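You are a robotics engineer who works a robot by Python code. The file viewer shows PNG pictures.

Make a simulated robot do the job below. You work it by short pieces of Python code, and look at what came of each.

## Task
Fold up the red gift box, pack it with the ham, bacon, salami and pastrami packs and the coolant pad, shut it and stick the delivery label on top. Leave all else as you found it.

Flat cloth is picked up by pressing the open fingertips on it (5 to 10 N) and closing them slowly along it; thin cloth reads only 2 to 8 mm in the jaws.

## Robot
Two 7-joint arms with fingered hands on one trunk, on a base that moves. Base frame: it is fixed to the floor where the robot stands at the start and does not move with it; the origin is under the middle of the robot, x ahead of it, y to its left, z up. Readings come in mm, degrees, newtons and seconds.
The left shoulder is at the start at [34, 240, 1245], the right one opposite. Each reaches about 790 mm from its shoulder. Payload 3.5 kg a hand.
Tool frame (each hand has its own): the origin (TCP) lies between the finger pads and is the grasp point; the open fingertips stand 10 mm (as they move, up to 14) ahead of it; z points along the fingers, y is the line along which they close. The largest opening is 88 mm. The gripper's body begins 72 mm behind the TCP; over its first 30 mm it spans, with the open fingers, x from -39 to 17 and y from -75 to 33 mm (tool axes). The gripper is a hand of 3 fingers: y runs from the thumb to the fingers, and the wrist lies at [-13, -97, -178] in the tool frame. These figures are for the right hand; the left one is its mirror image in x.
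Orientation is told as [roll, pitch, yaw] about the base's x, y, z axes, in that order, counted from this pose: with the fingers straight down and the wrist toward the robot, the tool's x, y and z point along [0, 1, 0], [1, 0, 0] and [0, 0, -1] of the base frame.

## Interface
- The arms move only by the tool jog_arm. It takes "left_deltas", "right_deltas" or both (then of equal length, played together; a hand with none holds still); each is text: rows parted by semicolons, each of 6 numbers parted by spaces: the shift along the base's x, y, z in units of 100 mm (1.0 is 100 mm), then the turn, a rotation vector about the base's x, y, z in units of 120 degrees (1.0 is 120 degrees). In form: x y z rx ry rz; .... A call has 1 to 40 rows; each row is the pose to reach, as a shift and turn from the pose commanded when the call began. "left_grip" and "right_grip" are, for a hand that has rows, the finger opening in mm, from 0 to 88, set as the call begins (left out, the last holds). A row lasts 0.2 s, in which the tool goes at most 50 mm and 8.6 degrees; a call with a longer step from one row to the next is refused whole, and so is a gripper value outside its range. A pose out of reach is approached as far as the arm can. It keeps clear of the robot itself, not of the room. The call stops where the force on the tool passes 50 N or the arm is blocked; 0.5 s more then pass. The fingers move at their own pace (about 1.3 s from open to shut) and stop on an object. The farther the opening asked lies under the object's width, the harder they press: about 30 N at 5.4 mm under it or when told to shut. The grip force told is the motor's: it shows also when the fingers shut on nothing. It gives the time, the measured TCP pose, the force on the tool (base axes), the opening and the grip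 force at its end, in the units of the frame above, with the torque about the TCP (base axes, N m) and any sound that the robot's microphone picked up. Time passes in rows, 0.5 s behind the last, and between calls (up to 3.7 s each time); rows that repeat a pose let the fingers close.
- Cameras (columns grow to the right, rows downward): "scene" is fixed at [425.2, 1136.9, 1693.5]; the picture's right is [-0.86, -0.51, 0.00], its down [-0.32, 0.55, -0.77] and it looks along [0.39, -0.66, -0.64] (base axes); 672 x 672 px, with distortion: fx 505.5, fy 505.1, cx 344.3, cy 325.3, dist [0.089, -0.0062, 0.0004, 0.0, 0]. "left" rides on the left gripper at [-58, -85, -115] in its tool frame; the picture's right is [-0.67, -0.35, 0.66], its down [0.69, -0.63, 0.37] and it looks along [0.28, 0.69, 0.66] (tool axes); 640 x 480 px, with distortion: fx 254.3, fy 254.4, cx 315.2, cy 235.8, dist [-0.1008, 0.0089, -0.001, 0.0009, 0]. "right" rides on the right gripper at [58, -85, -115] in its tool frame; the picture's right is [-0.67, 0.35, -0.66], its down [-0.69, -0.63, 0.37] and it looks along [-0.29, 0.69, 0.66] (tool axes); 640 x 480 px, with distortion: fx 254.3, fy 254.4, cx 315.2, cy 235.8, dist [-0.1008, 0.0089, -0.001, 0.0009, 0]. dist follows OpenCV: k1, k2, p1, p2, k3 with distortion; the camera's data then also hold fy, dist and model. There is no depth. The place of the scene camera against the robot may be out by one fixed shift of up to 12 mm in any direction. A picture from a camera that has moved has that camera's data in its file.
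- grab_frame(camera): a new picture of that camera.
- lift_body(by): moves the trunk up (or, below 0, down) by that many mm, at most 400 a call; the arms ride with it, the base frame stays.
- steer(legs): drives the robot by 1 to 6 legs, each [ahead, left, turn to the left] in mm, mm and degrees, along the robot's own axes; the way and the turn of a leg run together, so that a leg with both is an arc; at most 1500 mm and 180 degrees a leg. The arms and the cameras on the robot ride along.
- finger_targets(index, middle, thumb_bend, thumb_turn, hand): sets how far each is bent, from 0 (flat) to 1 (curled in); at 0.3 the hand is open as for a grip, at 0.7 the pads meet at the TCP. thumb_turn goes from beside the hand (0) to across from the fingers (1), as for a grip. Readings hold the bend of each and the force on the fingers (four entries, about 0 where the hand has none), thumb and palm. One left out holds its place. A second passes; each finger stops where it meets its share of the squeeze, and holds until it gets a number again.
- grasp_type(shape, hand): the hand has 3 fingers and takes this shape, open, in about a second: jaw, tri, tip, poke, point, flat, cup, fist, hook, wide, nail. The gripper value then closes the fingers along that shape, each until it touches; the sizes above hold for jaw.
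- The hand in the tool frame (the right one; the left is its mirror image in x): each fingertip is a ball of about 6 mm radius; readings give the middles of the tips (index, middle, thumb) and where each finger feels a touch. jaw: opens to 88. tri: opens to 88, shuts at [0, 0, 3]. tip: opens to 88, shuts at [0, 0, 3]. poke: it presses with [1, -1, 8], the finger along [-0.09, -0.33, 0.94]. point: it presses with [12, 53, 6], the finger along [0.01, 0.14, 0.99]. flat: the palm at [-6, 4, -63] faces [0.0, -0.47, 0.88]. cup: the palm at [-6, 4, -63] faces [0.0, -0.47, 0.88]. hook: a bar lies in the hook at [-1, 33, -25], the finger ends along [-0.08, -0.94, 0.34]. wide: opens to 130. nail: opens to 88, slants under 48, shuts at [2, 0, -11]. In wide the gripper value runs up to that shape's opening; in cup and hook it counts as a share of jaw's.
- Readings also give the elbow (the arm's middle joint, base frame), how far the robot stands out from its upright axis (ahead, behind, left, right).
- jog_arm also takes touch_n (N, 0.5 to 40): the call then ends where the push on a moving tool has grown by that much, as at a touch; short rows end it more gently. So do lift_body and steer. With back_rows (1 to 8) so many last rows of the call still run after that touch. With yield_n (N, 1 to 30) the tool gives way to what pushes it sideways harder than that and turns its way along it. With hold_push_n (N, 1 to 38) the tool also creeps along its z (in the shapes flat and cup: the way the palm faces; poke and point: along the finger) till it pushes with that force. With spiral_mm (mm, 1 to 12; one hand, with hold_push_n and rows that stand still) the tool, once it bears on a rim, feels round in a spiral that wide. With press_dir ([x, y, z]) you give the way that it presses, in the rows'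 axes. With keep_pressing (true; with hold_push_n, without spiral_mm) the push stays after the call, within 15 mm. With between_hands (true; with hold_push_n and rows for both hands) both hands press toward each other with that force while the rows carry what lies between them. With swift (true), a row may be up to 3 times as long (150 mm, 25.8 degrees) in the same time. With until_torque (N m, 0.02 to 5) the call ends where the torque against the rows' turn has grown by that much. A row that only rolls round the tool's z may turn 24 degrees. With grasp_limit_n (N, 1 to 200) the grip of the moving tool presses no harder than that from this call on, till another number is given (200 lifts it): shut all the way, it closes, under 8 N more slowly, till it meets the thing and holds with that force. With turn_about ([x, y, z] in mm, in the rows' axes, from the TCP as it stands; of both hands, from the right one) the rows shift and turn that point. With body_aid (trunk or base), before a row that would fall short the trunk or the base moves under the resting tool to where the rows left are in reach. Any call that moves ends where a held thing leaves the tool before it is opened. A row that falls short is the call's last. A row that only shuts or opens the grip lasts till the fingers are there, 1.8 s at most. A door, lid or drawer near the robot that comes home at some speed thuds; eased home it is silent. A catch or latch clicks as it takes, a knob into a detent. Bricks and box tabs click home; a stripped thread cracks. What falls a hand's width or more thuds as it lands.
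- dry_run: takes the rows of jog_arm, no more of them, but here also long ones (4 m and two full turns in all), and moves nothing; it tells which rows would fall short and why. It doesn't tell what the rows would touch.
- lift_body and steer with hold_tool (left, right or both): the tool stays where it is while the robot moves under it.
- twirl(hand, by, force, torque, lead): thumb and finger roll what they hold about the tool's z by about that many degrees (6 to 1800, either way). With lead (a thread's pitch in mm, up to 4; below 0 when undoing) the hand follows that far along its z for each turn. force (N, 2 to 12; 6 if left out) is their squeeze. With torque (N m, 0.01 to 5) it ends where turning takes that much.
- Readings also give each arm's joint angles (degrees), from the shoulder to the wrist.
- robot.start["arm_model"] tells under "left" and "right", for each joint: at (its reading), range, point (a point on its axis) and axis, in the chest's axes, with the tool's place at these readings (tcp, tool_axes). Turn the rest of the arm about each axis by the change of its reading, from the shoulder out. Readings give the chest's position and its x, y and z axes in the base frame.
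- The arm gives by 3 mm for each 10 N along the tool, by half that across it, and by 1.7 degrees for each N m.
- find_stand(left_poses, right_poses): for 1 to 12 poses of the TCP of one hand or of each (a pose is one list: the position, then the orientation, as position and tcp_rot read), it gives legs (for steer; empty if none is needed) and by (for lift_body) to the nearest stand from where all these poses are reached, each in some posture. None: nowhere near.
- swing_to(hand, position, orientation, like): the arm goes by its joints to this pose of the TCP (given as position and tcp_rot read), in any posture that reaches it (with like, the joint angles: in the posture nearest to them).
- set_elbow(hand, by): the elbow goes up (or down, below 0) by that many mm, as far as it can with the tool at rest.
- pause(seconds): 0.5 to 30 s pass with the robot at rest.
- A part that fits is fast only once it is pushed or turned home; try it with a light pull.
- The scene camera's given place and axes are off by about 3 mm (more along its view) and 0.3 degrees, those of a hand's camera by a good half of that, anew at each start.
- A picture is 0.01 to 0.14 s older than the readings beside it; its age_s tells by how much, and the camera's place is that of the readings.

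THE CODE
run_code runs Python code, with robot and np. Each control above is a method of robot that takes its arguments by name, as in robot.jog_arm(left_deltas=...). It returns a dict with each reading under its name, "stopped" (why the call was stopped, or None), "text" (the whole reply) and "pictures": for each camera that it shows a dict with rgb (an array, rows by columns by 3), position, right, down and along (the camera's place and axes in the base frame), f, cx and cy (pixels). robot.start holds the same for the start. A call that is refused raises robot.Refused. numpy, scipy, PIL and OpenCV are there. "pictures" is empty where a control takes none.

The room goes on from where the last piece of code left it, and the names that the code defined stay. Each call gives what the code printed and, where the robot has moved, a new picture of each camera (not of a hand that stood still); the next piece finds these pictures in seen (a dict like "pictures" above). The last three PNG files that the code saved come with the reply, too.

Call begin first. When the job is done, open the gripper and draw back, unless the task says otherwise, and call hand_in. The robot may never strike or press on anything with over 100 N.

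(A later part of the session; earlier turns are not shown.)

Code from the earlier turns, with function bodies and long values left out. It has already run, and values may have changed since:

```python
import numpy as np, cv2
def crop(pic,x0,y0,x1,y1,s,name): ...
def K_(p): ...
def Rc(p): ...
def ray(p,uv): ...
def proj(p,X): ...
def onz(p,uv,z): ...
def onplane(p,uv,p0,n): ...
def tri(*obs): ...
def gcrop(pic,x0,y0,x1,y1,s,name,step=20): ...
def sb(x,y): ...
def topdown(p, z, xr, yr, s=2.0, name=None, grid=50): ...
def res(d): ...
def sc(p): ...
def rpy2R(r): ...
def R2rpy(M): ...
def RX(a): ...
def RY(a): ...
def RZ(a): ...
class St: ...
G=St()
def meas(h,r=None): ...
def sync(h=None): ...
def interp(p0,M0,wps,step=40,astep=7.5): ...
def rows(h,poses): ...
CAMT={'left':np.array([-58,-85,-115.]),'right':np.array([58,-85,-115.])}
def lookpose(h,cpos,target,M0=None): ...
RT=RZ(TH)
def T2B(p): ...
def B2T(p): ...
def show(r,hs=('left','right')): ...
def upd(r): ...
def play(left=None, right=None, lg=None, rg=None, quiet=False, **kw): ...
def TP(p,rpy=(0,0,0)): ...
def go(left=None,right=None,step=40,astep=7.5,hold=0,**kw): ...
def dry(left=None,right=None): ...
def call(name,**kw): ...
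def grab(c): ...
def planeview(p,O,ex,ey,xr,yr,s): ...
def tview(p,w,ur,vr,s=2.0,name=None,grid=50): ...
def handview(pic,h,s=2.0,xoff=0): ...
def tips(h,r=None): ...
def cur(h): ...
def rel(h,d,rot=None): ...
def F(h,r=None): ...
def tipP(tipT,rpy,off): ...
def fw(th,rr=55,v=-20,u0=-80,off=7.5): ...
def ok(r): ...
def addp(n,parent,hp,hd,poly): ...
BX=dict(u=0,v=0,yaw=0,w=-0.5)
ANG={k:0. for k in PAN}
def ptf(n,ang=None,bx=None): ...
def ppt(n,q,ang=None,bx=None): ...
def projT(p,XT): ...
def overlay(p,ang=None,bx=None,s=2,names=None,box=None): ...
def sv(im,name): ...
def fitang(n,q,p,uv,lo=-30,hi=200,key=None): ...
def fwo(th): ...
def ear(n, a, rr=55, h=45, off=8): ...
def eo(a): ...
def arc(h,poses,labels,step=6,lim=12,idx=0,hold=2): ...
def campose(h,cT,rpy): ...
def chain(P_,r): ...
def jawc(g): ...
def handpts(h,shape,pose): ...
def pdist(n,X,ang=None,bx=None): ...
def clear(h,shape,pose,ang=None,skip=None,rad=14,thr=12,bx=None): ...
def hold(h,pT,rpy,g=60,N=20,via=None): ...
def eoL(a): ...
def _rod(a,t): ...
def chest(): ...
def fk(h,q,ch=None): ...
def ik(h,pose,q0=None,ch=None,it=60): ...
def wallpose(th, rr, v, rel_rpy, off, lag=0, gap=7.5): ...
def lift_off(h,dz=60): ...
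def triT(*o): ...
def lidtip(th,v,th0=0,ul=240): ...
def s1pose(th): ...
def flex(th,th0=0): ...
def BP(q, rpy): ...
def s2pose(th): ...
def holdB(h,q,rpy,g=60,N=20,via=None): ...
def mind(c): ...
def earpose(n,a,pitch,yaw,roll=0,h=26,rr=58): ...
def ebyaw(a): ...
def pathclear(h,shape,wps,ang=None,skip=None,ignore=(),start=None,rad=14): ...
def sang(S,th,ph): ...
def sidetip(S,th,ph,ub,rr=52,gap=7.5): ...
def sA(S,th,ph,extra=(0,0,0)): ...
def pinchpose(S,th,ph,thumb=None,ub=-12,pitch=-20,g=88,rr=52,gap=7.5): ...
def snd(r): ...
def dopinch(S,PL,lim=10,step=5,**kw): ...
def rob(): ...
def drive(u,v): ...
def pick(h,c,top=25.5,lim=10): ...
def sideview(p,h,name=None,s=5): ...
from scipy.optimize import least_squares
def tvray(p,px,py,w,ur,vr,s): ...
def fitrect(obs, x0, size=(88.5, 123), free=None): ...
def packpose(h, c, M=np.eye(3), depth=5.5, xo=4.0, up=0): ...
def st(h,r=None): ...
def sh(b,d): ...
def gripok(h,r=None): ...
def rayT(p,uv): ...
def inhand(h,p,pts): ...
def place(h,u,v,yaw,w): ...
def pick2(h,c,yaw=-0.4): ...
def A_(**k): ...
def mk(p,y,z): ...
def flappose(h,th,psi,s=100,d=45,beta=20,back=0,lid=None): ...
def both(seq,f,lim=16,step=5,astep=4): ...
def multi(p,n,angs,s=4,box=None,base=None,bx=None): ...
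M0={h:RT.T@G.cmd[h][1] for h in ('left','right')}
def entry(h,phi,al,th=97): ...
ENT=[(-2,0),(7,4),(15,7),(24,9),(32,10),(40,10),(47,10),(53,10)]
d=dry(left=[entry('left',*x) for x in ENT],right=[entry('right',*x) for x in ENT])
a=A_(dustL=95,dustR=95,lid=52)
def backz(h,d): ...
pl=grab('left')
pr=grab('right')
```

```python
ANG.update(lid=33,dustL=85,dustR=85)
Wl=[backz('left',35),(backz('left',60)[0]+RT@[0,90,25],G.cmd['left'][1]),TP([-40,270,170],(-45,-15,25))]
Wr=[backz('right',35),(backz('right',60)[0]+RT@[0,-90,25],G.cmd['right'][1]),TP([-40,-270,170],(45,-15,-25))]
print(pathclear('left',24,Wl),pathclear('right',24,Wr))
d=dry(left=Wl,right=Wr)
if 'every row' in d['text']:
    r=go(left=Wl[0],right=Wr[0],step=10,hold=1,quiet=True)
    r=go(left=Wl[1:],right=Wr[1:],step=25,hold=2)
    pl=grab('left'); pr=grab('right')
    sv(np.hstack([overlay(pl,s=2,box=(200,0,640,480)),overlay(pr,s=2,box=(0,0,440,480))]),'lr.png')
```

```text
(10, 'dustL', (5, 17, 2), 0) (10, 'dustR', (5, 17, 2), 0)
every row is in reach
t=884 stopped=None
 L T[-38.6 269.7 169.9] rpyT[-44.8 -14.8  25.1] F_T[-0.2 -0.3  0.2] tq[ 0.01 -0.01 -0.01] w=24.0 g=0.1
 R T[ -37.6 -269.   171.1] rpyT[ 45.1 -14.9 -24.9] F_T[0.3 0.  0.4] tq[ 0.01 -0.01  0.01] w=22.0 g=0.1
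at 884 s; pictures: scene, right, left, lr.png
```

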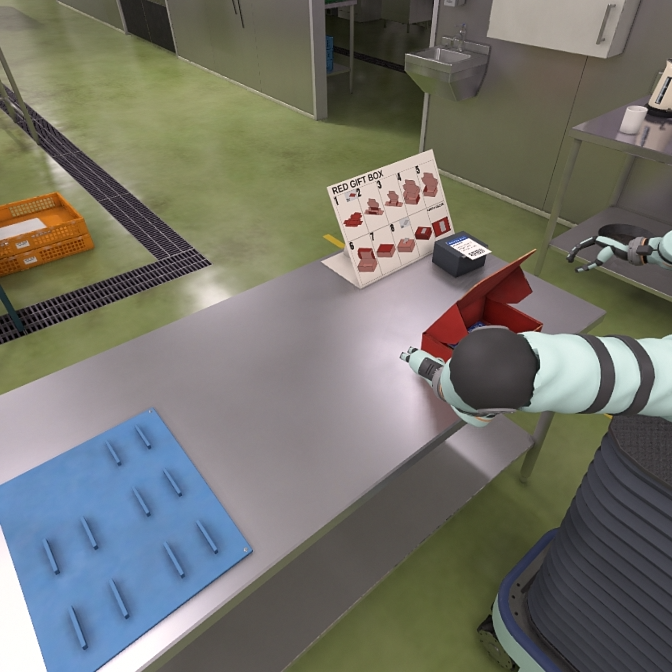

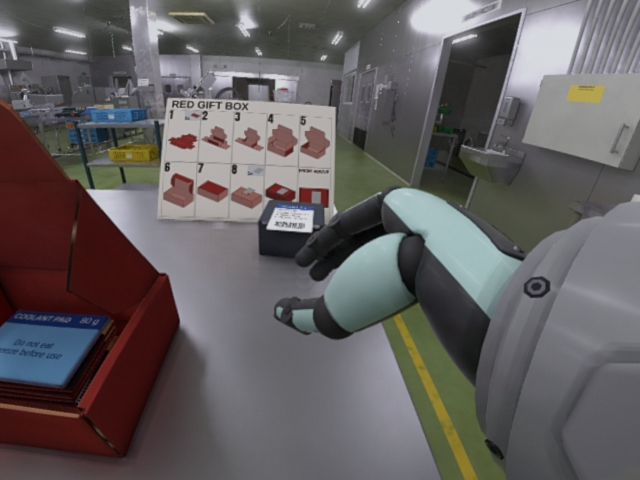

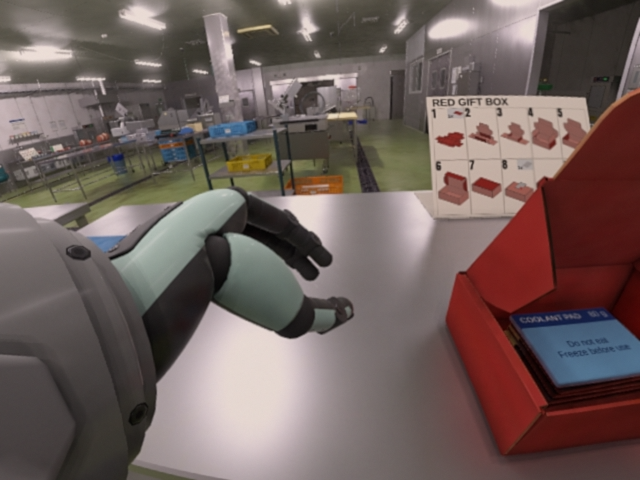

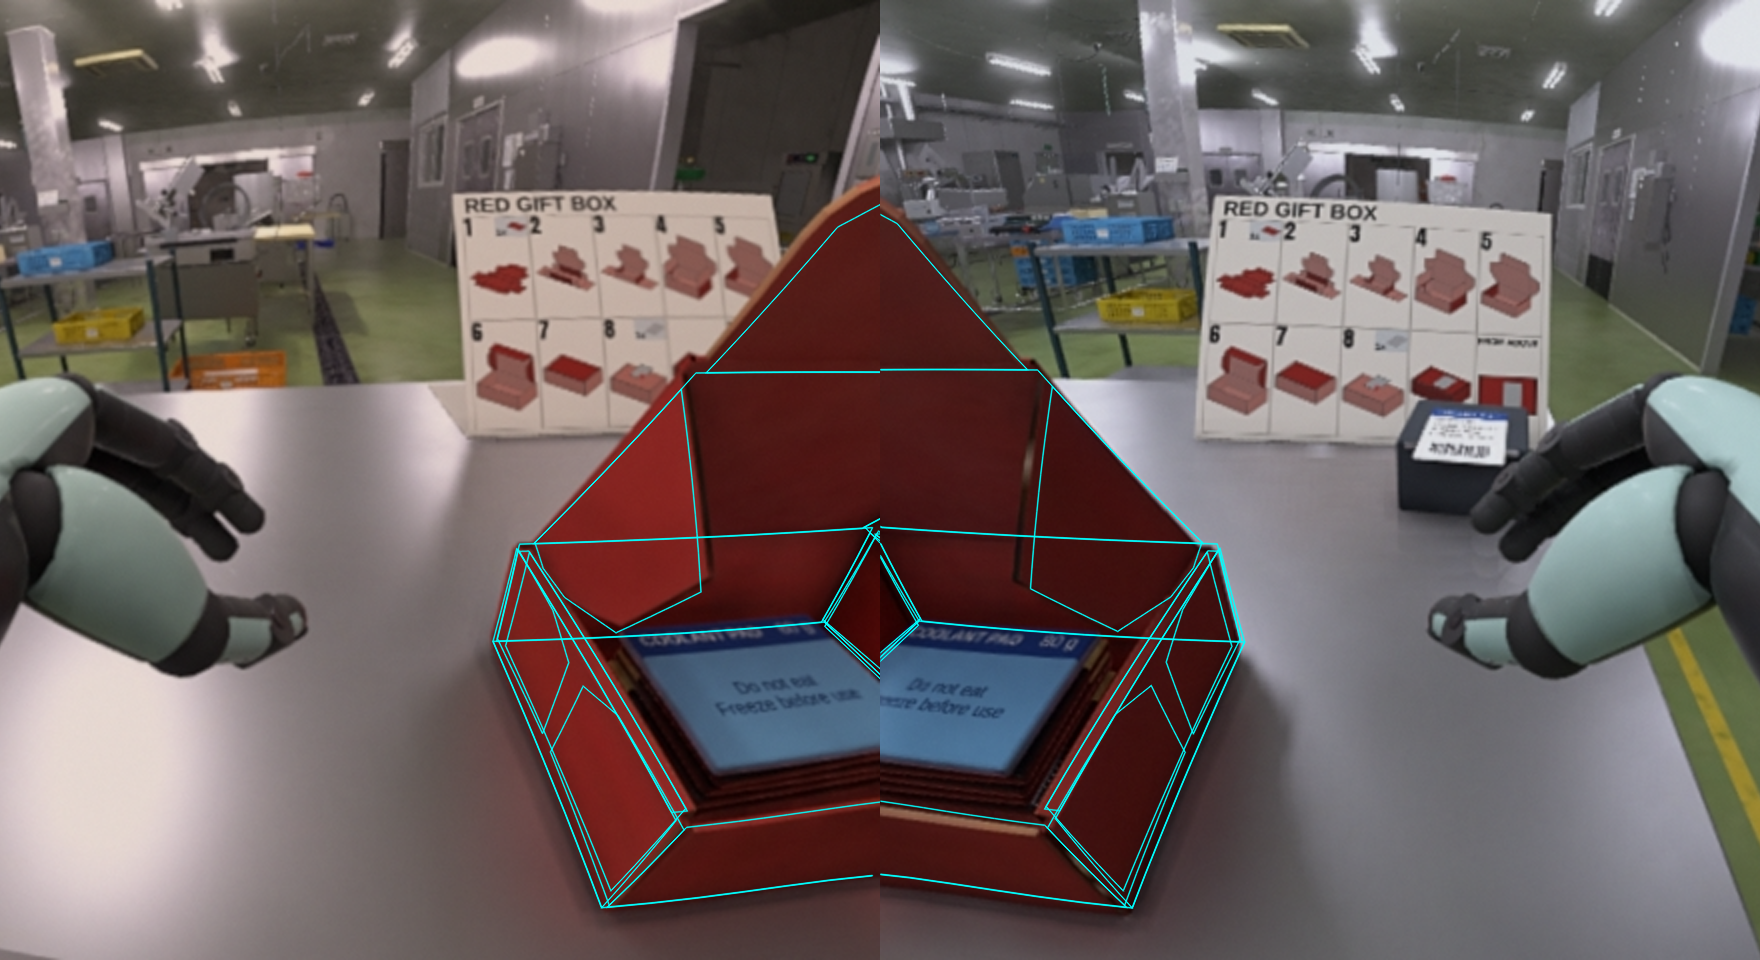

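```python
ANG.update(lid=32,dustL=88,dustR=88)
def tuckpose(lid,th,psi,d=47,v=-35,beta=15,back=0):
    P=ppt('tuck',[313+d,v],A_(lid=lid,tuck=th))
    Rm,_=ptf('tuck',A_(lid=lid,tuck=psi))
    ed=Rm@[1,0,0]; ev=Rm@[0,1,0]; nout=-Rm@[0,0,1]
    z=-ed*np.cos(np.radians(beta))+ev*np.sin(np.radians(beta))
    return mk(P-(3+back)*z+2*nout,nout,z)
TK=[(34,0,8),(35,10,25),(35,22,39),(35,35,49),(35,48,55),(35,62,60),(35,76,65),(35,90,69)]
q=None
for x in TK:
    P=tuckpose(*x); q,e,el,wr=ik('right',P,q); cam=B2T(P[0]+P[1]@CAMT['right'])
    print(x,B2T(P[0]),'e%.1f'%e,q.round(),'el',el.round(),'wr',wr.round(),'cam',cam.round(),clear('right',3,P,A_(lid=x[0],tuck=x[1]),thr=40))
W=[TP([-110,-200,300],(25,-30,-5)),tuckpose(32,0,5,back=70)]
print(pathclear('right',44,W))
d=dry(right=W+[tuckpose(*x) for x in TK])
L=campose('left',(-60,330,200),(-45,-15,-20)); print(B2T(L[0]))
d=dry(left=L)
```

```text
(34, 0, 8) [-14.1 -33.2 252.4] e0.6 [ 115.   38. -124.  128.  155.  100.  -61.] el [-175. -279.  535.] wr [-197.  -91.  319.] cam [-160.   -7.  294.] {'lid': (39, (0, -8, 2)), 'tuck': (-2, (0, -8, 2))}
(35, 10, 25) [-24.8 -33.2 245.1] e0.0 [ 115.   21. -137.  125.  128.  137.  -68.] el [-165. -198.  513.] wr [-219.  -91.  252.] cam [-177.   -7.  240.] {'lid': (38, (0, -8, 2)), 'tuck': (-2, (0, -8, 2))}
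(35, 22, 39) [-32.1 -33.2 237.1] e34.8 [ 113.   14. -143.  117.  113.  152.  -77.] el [-163. -171.  489.] wr [-201.  -94.  215.] cam [-178.   -7.  195.] {'lid': (38, (0, -8, 2)), 'tuck': (-2, (0, -8, 2))}
(35, 35, 49) [-37.7 -33.2 227.1] e0.3 [  83.   29. -122.  111.   63.  158. -121.] el [-159. -284.  359.] wr [-218.  -91.  155.] cam [-174.   -7.  161.] {'lid': (38, (0, -8, 2)), 'tuck': (-2, (0, -8, 2))}
(35, 48, 55) [-40.9 -33.2 216.4] e0.1 [  77.   28. -120.  105.   55.  156. -122.] el [-168. -290.  328.] wr [-213.  -91.  125.] cam [-170.   -7.  136.] {'lid': (39, (0, -8, 2)), 'tuck': (-2, (0, -8, 2))}
(35, 62, 60) [-41.5 -33.2 204.4] e0.0 [  73.   27. -118.   99.   49.  155. -122.] el [-176. -291.  304.] wr [-205.  -91.   99.] cam [-163.   -7.  113.] {'lid': (39, (-9, 7, 3)), 'tuck': (-2, (0, -8, 2))}
(35, 76, 65) [-39.2 -33.2 192.7] e0.0 [  69.   25. -117.   91.   44.  154. -120.] el [-184. -287.  283.] wr [-193.  -91.   73.] cam [-152.   -7.   91.] {'lid': (37, (-9, 7, 3)), 'tuck': (-2, (0, -8, 2))}
(35, 90, 69) [-34.1 -33.2 182. ] e0.0 [  66.   23. -117.   84.   40.  155. -119.] el [-191. -281.  268.] wr [-179.  -91.   52.] cam [-140.   -7.   73.] {'front': (28, (-13, -58, -122)), 'lid': (36, (-9, 7, 3)), 'tuck': (-2, (0, -8, 2))}
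(99, None, None)
right hand would fall short: row 1, 2 (row 1: joint 3, 4 at its end (1 is at the shoulder); short by 67.0 mm and 11.0 degrees; another posture of the arm reaches the last pose; with body_aid the robot looks for a place from which the rows are in reach)
[ 33.1 253.2 103.8]
every row is in reach
at 884 s; pictures: scene
```

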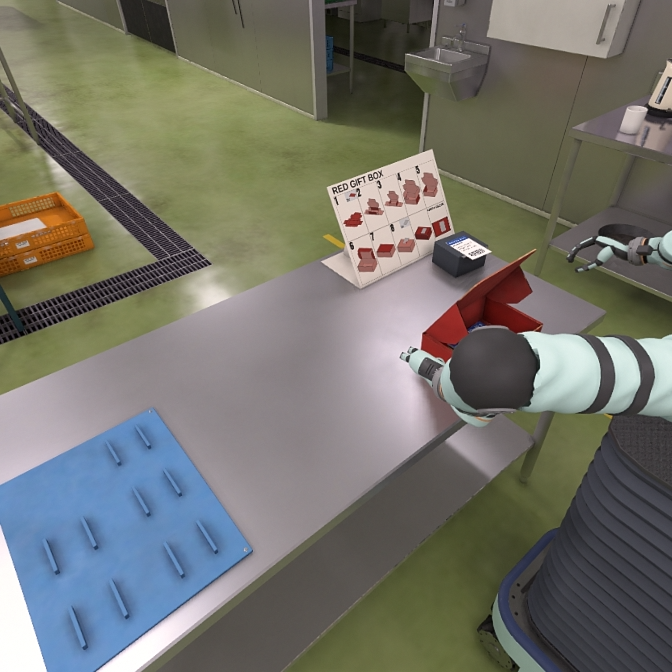

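```python
print(G.last['right_joint angles'],G.last['left_joint angles'])
r=drive(-570,40)
r=call('set_elbow',hand='right',by=-220); print(r['right_joint angles'],B2T(r['right_elbow']))
r=call('set_elbow',hand='left',by=-200); print(r['left_joint angles'],B2T(r['left_elbow']))
q=None
for x in TK:
    P=tuckpose(*x); q,e,el,wr=ik('right',P,q)
    print(x,'e%.1f'%e,q.round(),'el',el.round(),'wr',wr.round())
d=dry(right=W+[tuckpose(*x) for x in TK])
```

```text
[97.4, 82.1, -137.8, 127.5, 129.8, 58.3, -9.3] [97.3, 82.4, -137.8, 127.9, 130.3, 58.4, -10.0]
robot (array([-570.5,   42.9]), -0.10000000000000142) None []
t=888 stopped=None
 R T[-106.4 -225.3  170.2] rpyT[ 45.1 -14.8 -25.1] F_T[ 0.7 -0.8 -1.1] tq[-0.    0.01  0.02] w=22.0 g=0.0
[19.1, 81.5, -42.1, 127.2, 162.6, 41.4, -56.4] [-469.8 -485.1  353. ]
t=890 stopped=None
 L T[-105.6  314.4  168.5] rpyT[-44.7 -14.8  25.1] F_T[-0.7  0.1  0.8] tq[-0.01 -0.01  0.02] w=24.0 g=0.1
[19.6, 82.4, -42.8, 127.8, 162.3, 41.9, -55.7] [-468.2  574.5  353.9]
(34, 0, 8) e0.1 [  60.   50.  -64.  117.  154.   77. -107.] el [-290. -363.  321.] wr [-197.  -91.  319.]
(35, 10, 25) e0.2 [ 51.  46. -65. 116. 123.  76. -99.] el [-314. -362.  273.] wr [-219.  -91.  252.]
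(35, 22, 39) e0.0 [ 44.  43. -66. 110.  98.  74. -90.] el [-333. -353.  239.] wr [-222.  -91.  197.]
(35, 35, 49) e0.7 [ 41.  39. -67. 103.  79.  77. -82.] el [-342. -342.  219.] wr [-218.  -91.  155.]
(35, 48, 55) e0.1 [ 40.  37. -68.  96.  68.  80. -77.] el [-346. -332.  208.] wr [-213.  -91.  126.]
(35, 62, 60) e0.0 [ 39.  34. -69.  89.  59.  85. -73.] el [-347. -320.  199.] wr [-205.  -91.   99.]
(35, 76, 65) e0.1 [ 39.  31. -69.  81.  50.  90. -70.] el [-345. -304.  192.] wr [-193.  -91.   73.]
(35, 90, 69) e0.1 [ 40.  27. -70.  72.  43.  96. -67.] el [-341. -287.  187.] wr [-179.  -91.   52.]
right hand would fall short: row 2 (row 2: joint 3, 5 at its end (1 is at the shoulder); short by 17.0 mm and 1.0 degrees; another posture of the arm reaches the last pose; with body_aid the robot looks for a place from which the rows are in reach)
at 890 s; pictures: scene, right, left
```

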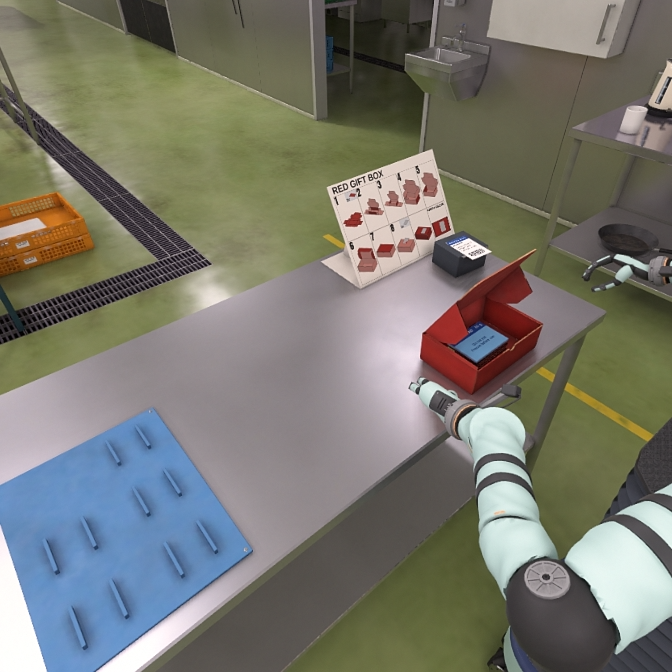

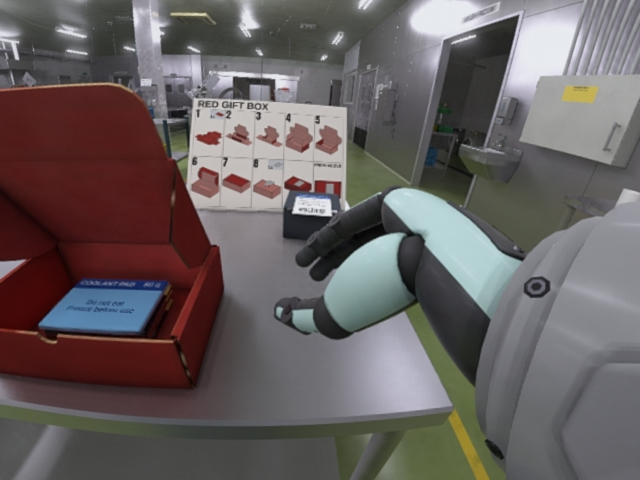

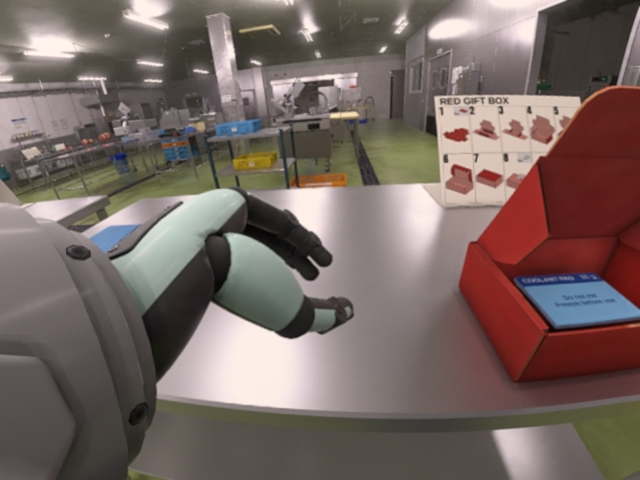

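```python
def swing(h,P,seed):
    q,e,el,wr=ik(h,P,seed); print('like',q.round(),e)
    rp=R2rpy(P[1])
    return call('swing_to',hand=h,position=[float(x) for x in P[0]],orientation=[float(x) for x in rp],like=[float(x) for x in q])
Pr=TP([-90,-340,290],(30,-20,-5)); Pl=TP([-90,400,290],(-30,-20,5))
d=dry(left=Pl,right=Pr)
if 'every row' in d['text']:
    r=go(left=Pl,right=Pr,hold=1,quiet=True)
    r=swing('right',Pr,[25,35,-20,115,20,-70,110]); print(r['right_joint angles'])
    r=swing('left',Pl,[25,35,-20,115,20,-70,110]); print(r['left_joint angles'])
    W=[TP([-110,-200,300],(25,-30,-5)),tuckpose(32,0,5,back=70)]
    d=dry(right=W+[tuckpose(*x) for x in TK])
```

```text
left hand would fall short: row 1 (row 1: joint 3, 5 at its end (1 is at the shoulder); short by 13.0 mm and 2.0 degrees; another posture of the arm reaches the last pose; with body_aid the robot looks for a place from which the rows are in reach)
at 890 s; pictures: scene
```

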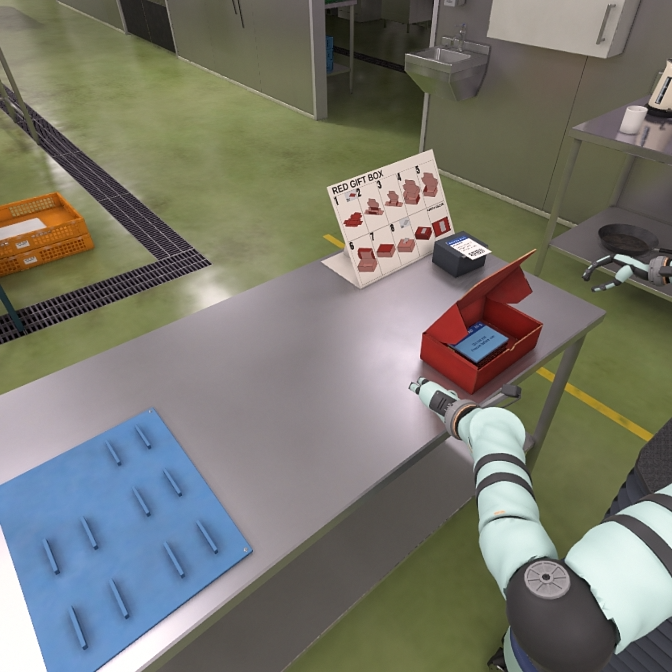

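```python
Pr0=rel('right',[0,-120,100]); Pl0=rel('left',[0,100,100])
d=dry(left=Pl0,right=Pr0)
if 'every row' in d['text']:
    r=go(left=Pl0,right=Pr0,hold=1,quiet=True)
    r=swing('right',Pr,[25,35,-20,115,20,-70,110]); print(r['right_joint angles'])
    r=swing('left',Pl,[25,35,-20,115,20,-70,110]); print(r['left_joint angles'])
    W=[TP([-110,-200,300],(25,-30,-5)),tuckpose(32,0,5,back=70)]
    d=dry(right=W+[tuckpose(*x) for x in TK])
```

```text
every row is in reach
like [ -2. 100.  -3. 111. 107. -17.  29.] 0.1490876565977251
t=893 stopped=None
 R T[ -89.6 -340.8  289.8] rpyT[ 30.1 -20.1  -5.1] F_T[ 0.1  0.3 -1.1] tq[ 0.03 -0.01 -0.01] w=22.0 g=0.0
[-7.1, 100.4, 2.3, 111.0, 109.0, -17.2, 27.6]
like [  1.  97.  -3. 115.  88. -22.  50.] 0.12509473092872553
t=895 stopped=None
 L T[-90.4 399.4 290.8] rpyT[-29.9 -19.9   4.9] F_T[-0.3  0.2  0.1] tq[-0.02 -0.04  0.  ] w=24.0 g=0.1
[0.9, 98.1, -3.8, 115.6, 87.4, -20.3, 50.2]
every row is in reach
at 895 s; pictures: scene, right, left
```

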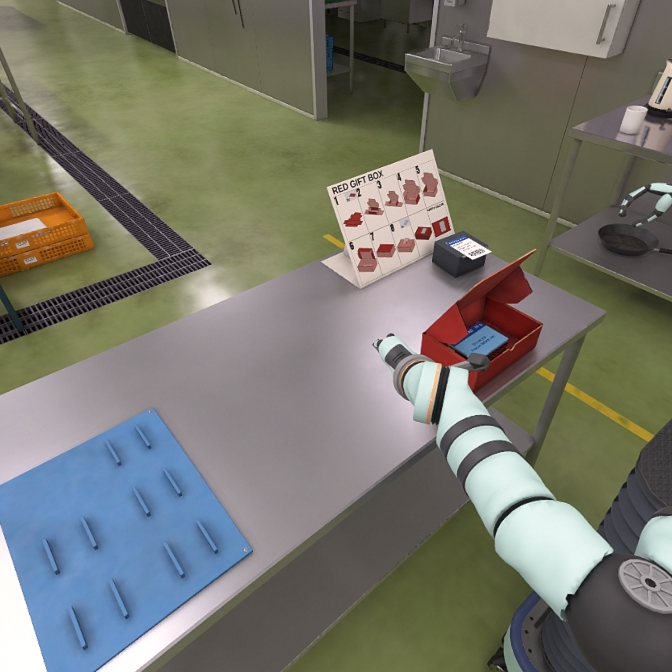

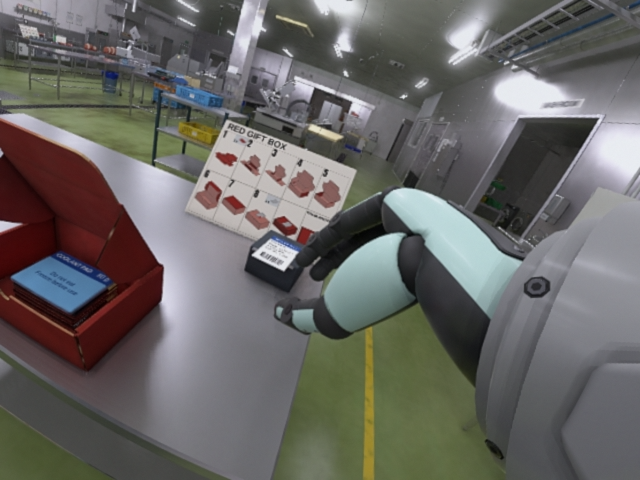

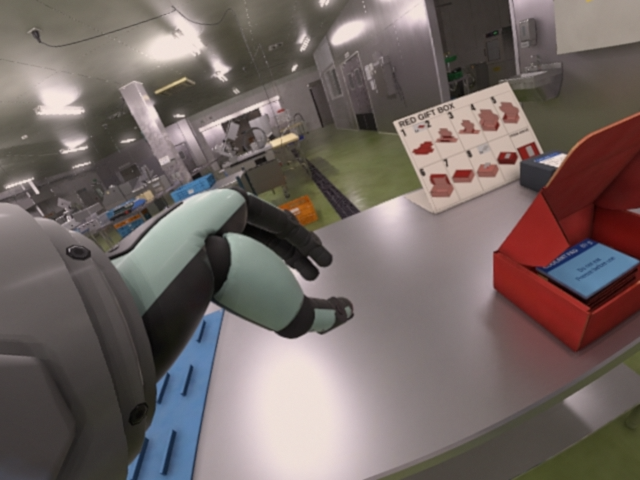

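```python
L=campose('left',(-40,345,215),(-40,-15,-35)); print(B2T(L[0]),pathclear('left',24,[L]))
d=dry(left=L)
if 'every row' in d['text']:
    r=go(left=L,hold=1,quiet=True)
print(pathclear('right',44,W+[tuckpose(32,0,5,back=45)]))
r=go(right=W+[tuckpose(32,0,5,back=45)],rg=44,hold=2); print(r['right_joint angles'],B2T(r['right_elbow']))
pl=grab('left'); pr=grab('right')
sv(overlay(pl,s=2),'l.png'); sv(overlay(pr,s=2),'r.png')
d=dry(right=[tuckpose(*x) for x in TK])
```

```text
[ 36.9 255.1 115.9] (99, None, None)
every row is in reach
(99, None, None)
t=900 stopped=None
 R T[-34.4 -43.9 291.2] rpyT[ 15.1 -34.9  -0.3] F_T[-0.4 -0.3 -0.3] tq[-0.01 -0.01 -0.03] w=42.7 g=0.1
[49.3, 42.5, -39.6, 124.0, 33.7, -87.8, 96.2] [-309.6 -351.3  266.8]
every row is in reach
at 900 s; pictures: scene, right, left, l.png, r.png
```

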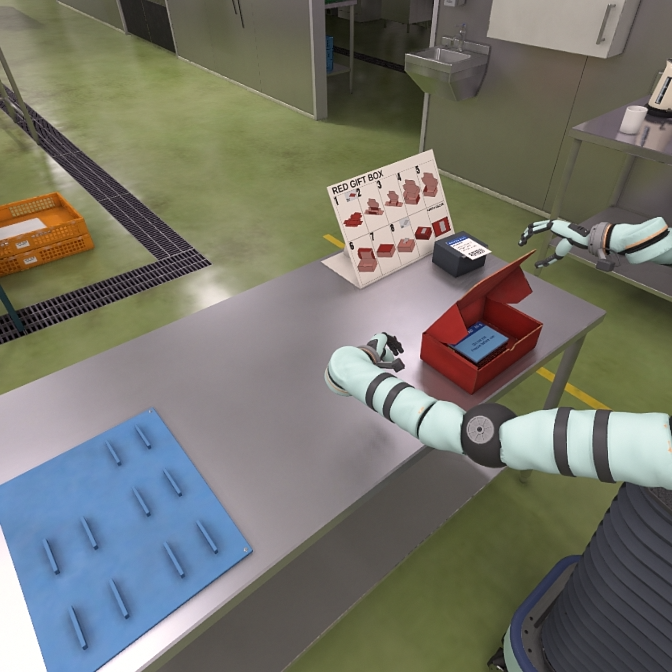

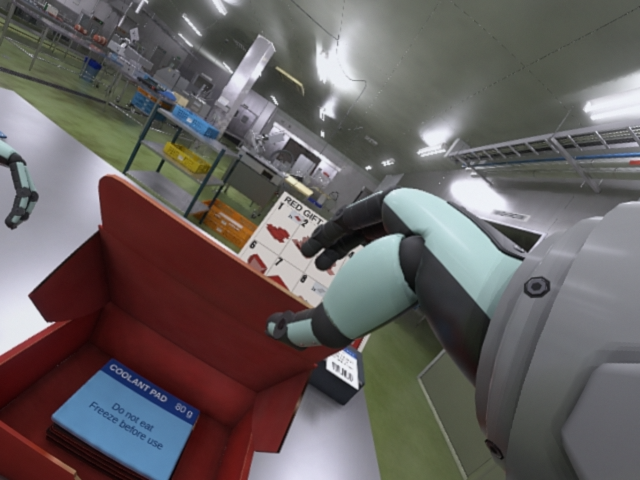

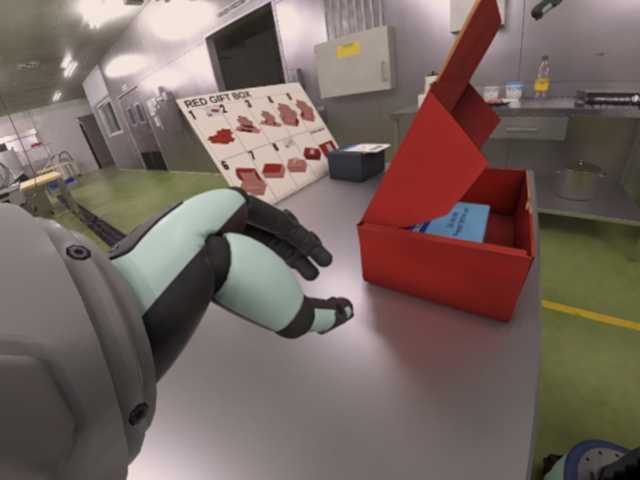

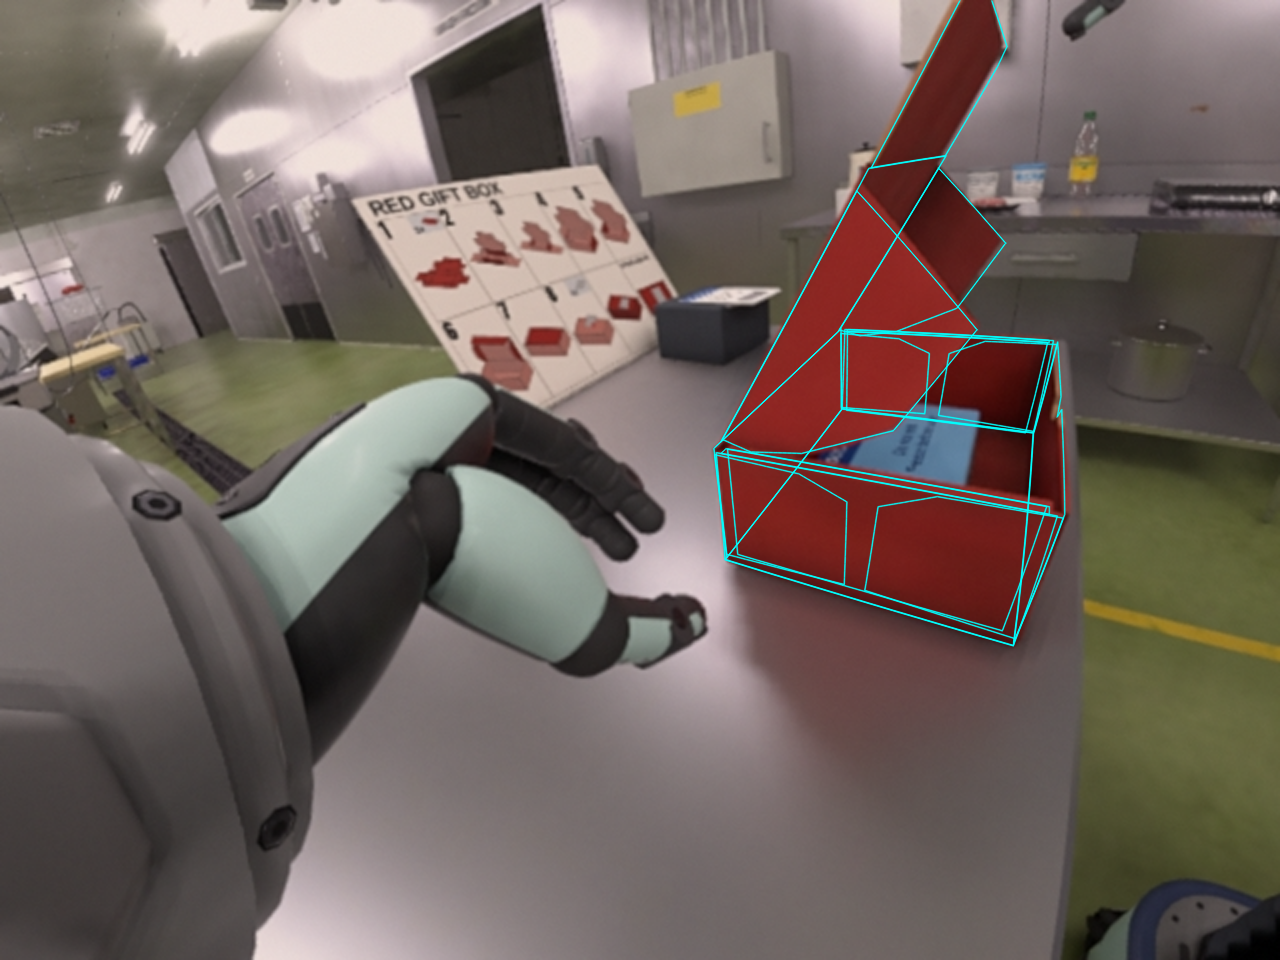

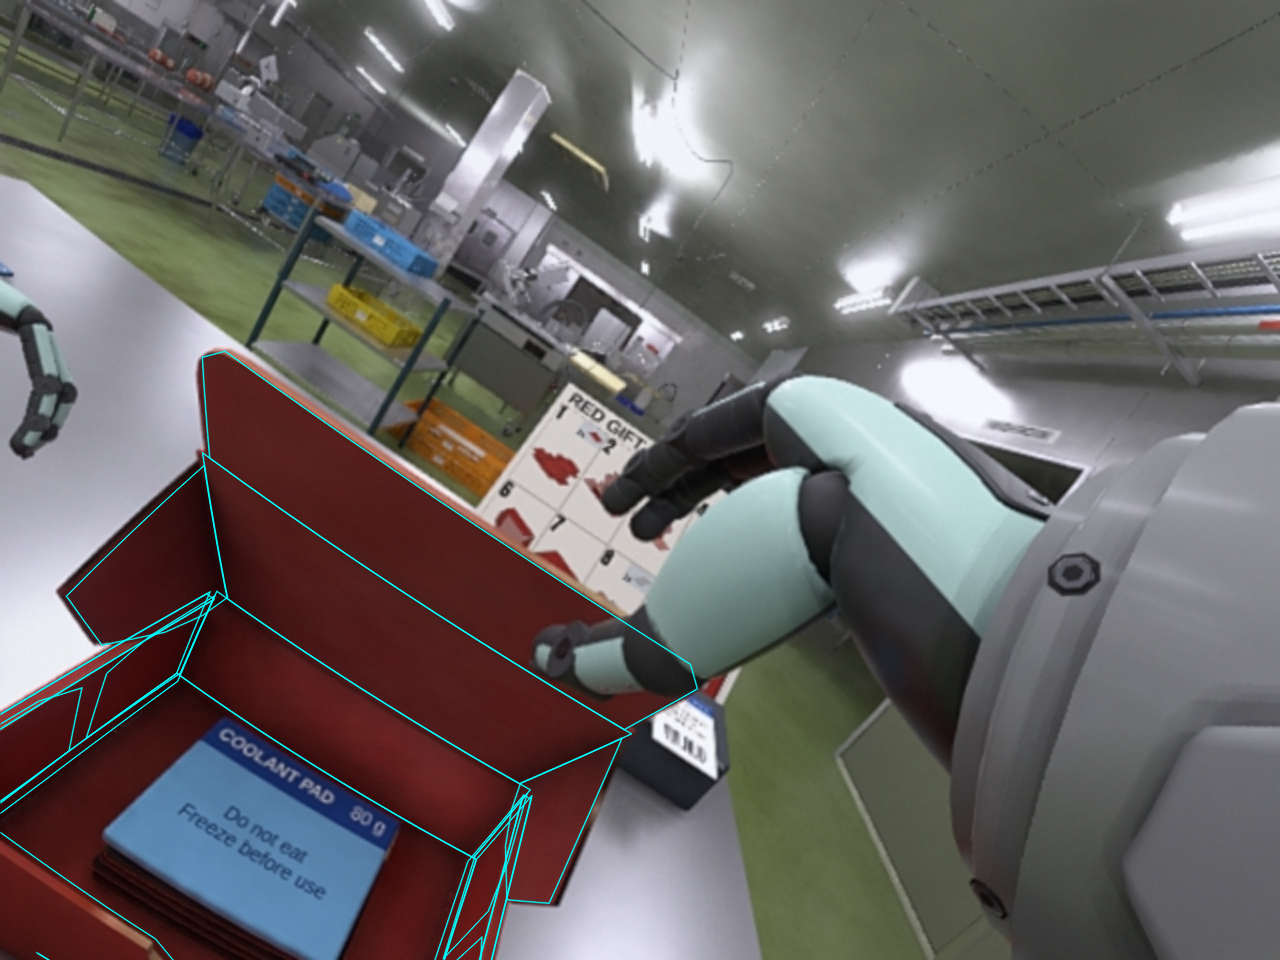

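```python
r=go(right=tuckpose(33,0,6),step=10,touch_n=3,hold=1)
def one(h,seq,f,lim=16,step=5,astep=4,**kw):
    for x in seq:
        r=go(**{h:f(*x)},step=step,astep=astep,hold=1,quiet=True,**kw)
        print(x,'F',F(h,r),'w',r[h+'_width'],r[h+'_finger forces'],r['stopped'] or '',snd(r))
        if not ok(r) or np.linalg.norm(F(h,r))>lim: print('ABORT'); return False
    return True
if ok(r):
    r=go(right=G.cmd['right'],rg=0,hold=7,grasp_limit_n=25); st('right',r)
    if r['right_grip_force']>10 and r.get('right_touch'):
        print(one('right',[(34,4,18),(35,12,29),(35,23,41),(35,35,50),(35,48,56)],tuckpose))
pl=grab('left'); sv(overlay(pl,A_(lid=35,tuck=48),s=3,box=(330,0,640,330)),'l.png')
```

```text
t=902 stopped=None
 R T[-12.7 -31.5 254. ] rpyT[ 14.7 -37.   -0.1] F_T[0.9 0.1 0.6] tq[ 0.01  0.   -0.04] w=42.7 g=0.2
t=906 stopped=None
 R T[-11.9 -33.2 254.4] rpyT[ 14.7 -37.   -0.1] F_T[ 1.4 -0.  -0.8] tq[-0.02 -0.04 -0.03] w=0.2 g=25.0
  | right_touch: [[5.7, 1.1, 2.2], [-8.0, 1.0, 3.3], [1.1, -1.9, 1.7]]
  tips [[5.6, 4.8, 2.1], [-7.8, 3.6, 4.1], [2.0, -4.8, 2.5]] bend [0.71, 0.7, 0.69, 1.0] ff [12.3, 10.0, 0.0, 0.1, 22.0, 0.0] touch [[5.7, 1.1, 2.2], [-8.0, 1.0, 3.3], [1.1, -1.9, 1.7]] []
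(34, 4, 18) F [-0.4 -0.   0.6] w 0.0 [13.3, 10.0, 0.1, 0.0, 22.9, 0.0]  []
(35, 12, 29) F [-0.8  0.4  1.5] w 0.0 [14.8, 9.7, 0.0, 0.0, 24.6, 0.0]  []
(35, 23, 41) F [-3.1  0.8  4.1] w 0.1 [17.3, 10.2, 0.0, 0.0, 26.6, 0.0]  []
(35, 35, 50) F [-2.8  0.2  1.9] w 0.2 [17.8, 9.5, 0.0, 0.0, 27.3, 0.0]  []
(35, 48, 56) F [-1.6 -2.1  2.8] w 0.2 [17.9, 10.3, 0.0, 0.0, 27.6, 0.1]  []
True
at 912 s; pictures: scene, right, l.png
```

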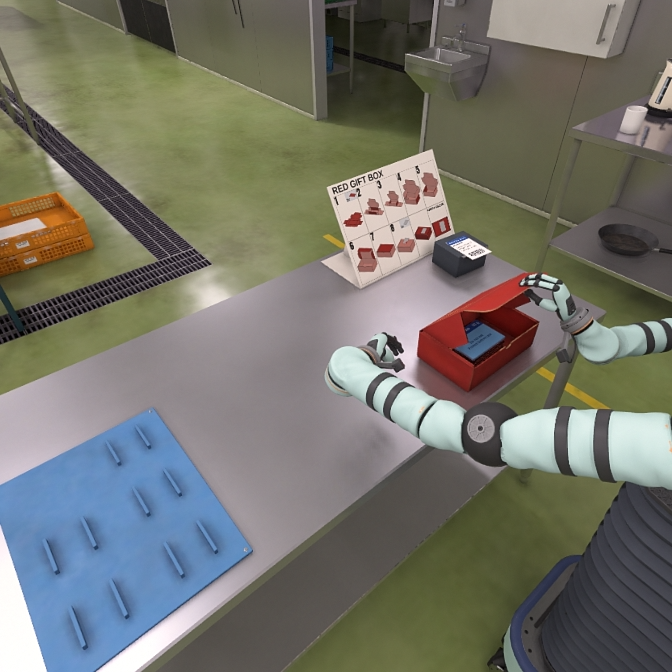

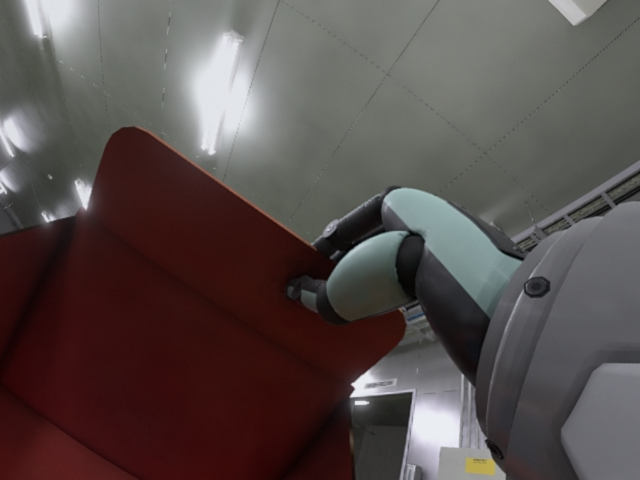

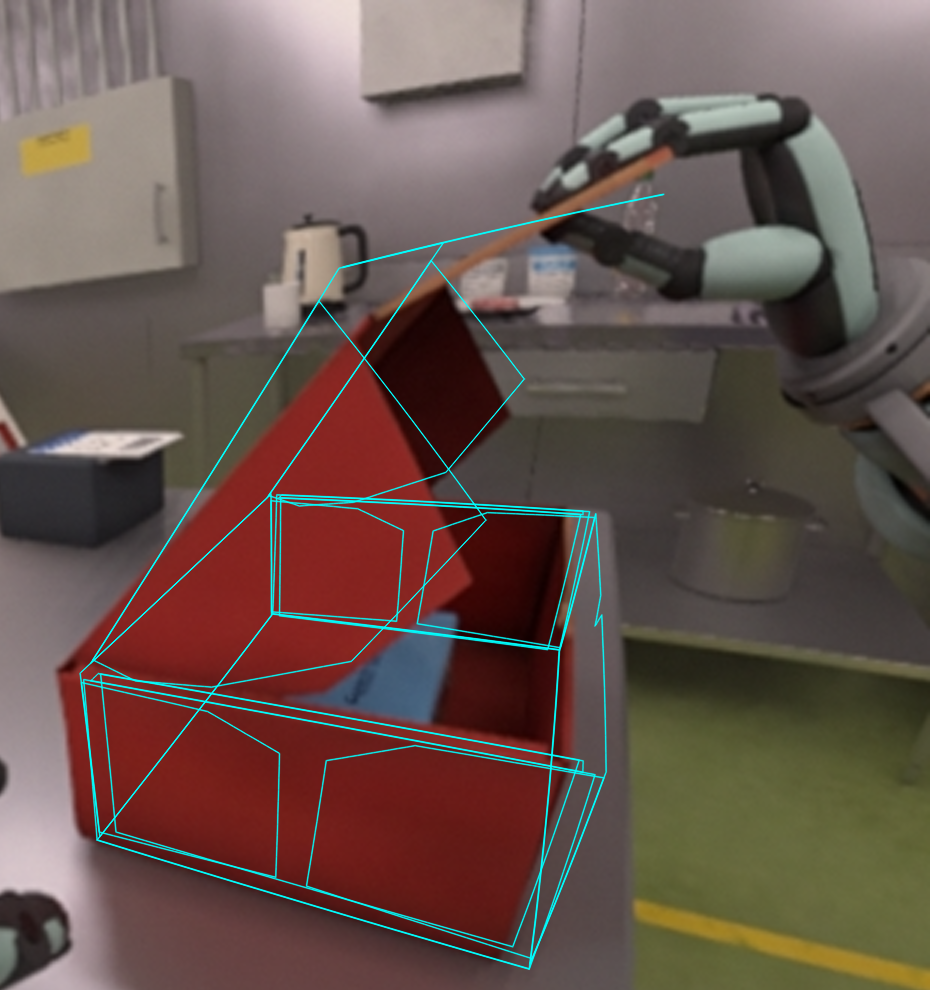

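```python
def fitbox(obs,keys,x0=None,pr=True):
    # obs: (pic,panel,flat point,pixel); keys among u,v,yaw and panel angles
    def st_(x):
        a=dict(ANG);b=dict(BX)
        for k,val in zip(keys,x): (b if k in b else a)[k]=float(val)
        return a,b
    def res(x):
        a,b=st_(x);e=[]
        for p,n,q,uv in obs:
            X=ppt(n,q,a,b);u_,g=projT(p,X[None]);e+=list(u_[0]-uv)
        return e
    s=least_squares(res,x0 or [BX[k] if k in BX else ANG[k] for k in keys])
    if pr: print({k:round(float(v),1) for k,v in zip(keys,s.x)},np.round(s.fun,1))
    return st_(s.x)
f=lambda x,y:np.array([x/3+330-.33,y/3-.33])
obs=[(pl,'base',[81.5,124,-1.5],f(79,834)),(pl,'base',[-81.5,124,-1.5],f(512,940)),(pl,'back',[159,123,0],f(61,668)),(pl,'front',[-158,-122,0],f(575,511)),
     (pl,'lid',[313,112,0],f(368,316)),(pl,'tuck',[379,100,0],f(672,152)),(pl,'dustL',[281,181,0],f(471,581))]
a,b=fitbox(obs,['u','v','yaw','lid','tuck'],[20,2,0,44,20])
sv(overlay(pl,a,b,s=3,box=(330,0,640,330)),'l.png')
r=upd(robot.pause(seconds=0.5)); show(r,['right']); st('right',r)
Rm,t=ptf('tuck',a,b); p_,M_=meas('right'); print('pinch in tuck coords',Rm.T@(B2T(p_+M_@[0,0,3])-t))
```

```text
{'u': 19.1, 'v': -2.5, 'yaw': 0.4, 'lid': 43.2, 'tuck': 20.3} [ 0.6 -0.8 -1.5  5.2  0.8 -0.2 -0.7 -1.2  4.3 -0.4 -4.9  2.3  1.8 -1. ]
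t=912 stopped=None
 R T[-43.5 -32.2 216.1] rpyT[ 11.5 -88.6   3.3] F_T[-2.3 -0.9  1.9] tq[0.05 0.21 0.04] w=0.5 g=24.6
  | right_touch: [[5.5, 2.2, 0.3], [-8.7, -0.8, 1.8], [-0.2, -2.2, 2.1]]
  tips [[4.8, 5.3, 3.9], [-8.5, 3.1, 3.0], [2.0, -4.8, 2.5]] bend [0.7, 0.71, 0.69, 1.0] ff [18.3, 10.3, 0.0, 0.0, 27.9, 0.1] touch [[5.5, 2.2, 0.3], [-8.7, -0.8, 1.8], [-0.2, -2.2, 2.1]] []
pinch in tuck coords [359.4 -28.5   0.1]
at 912 s; pictures: scene, right, l.png
```

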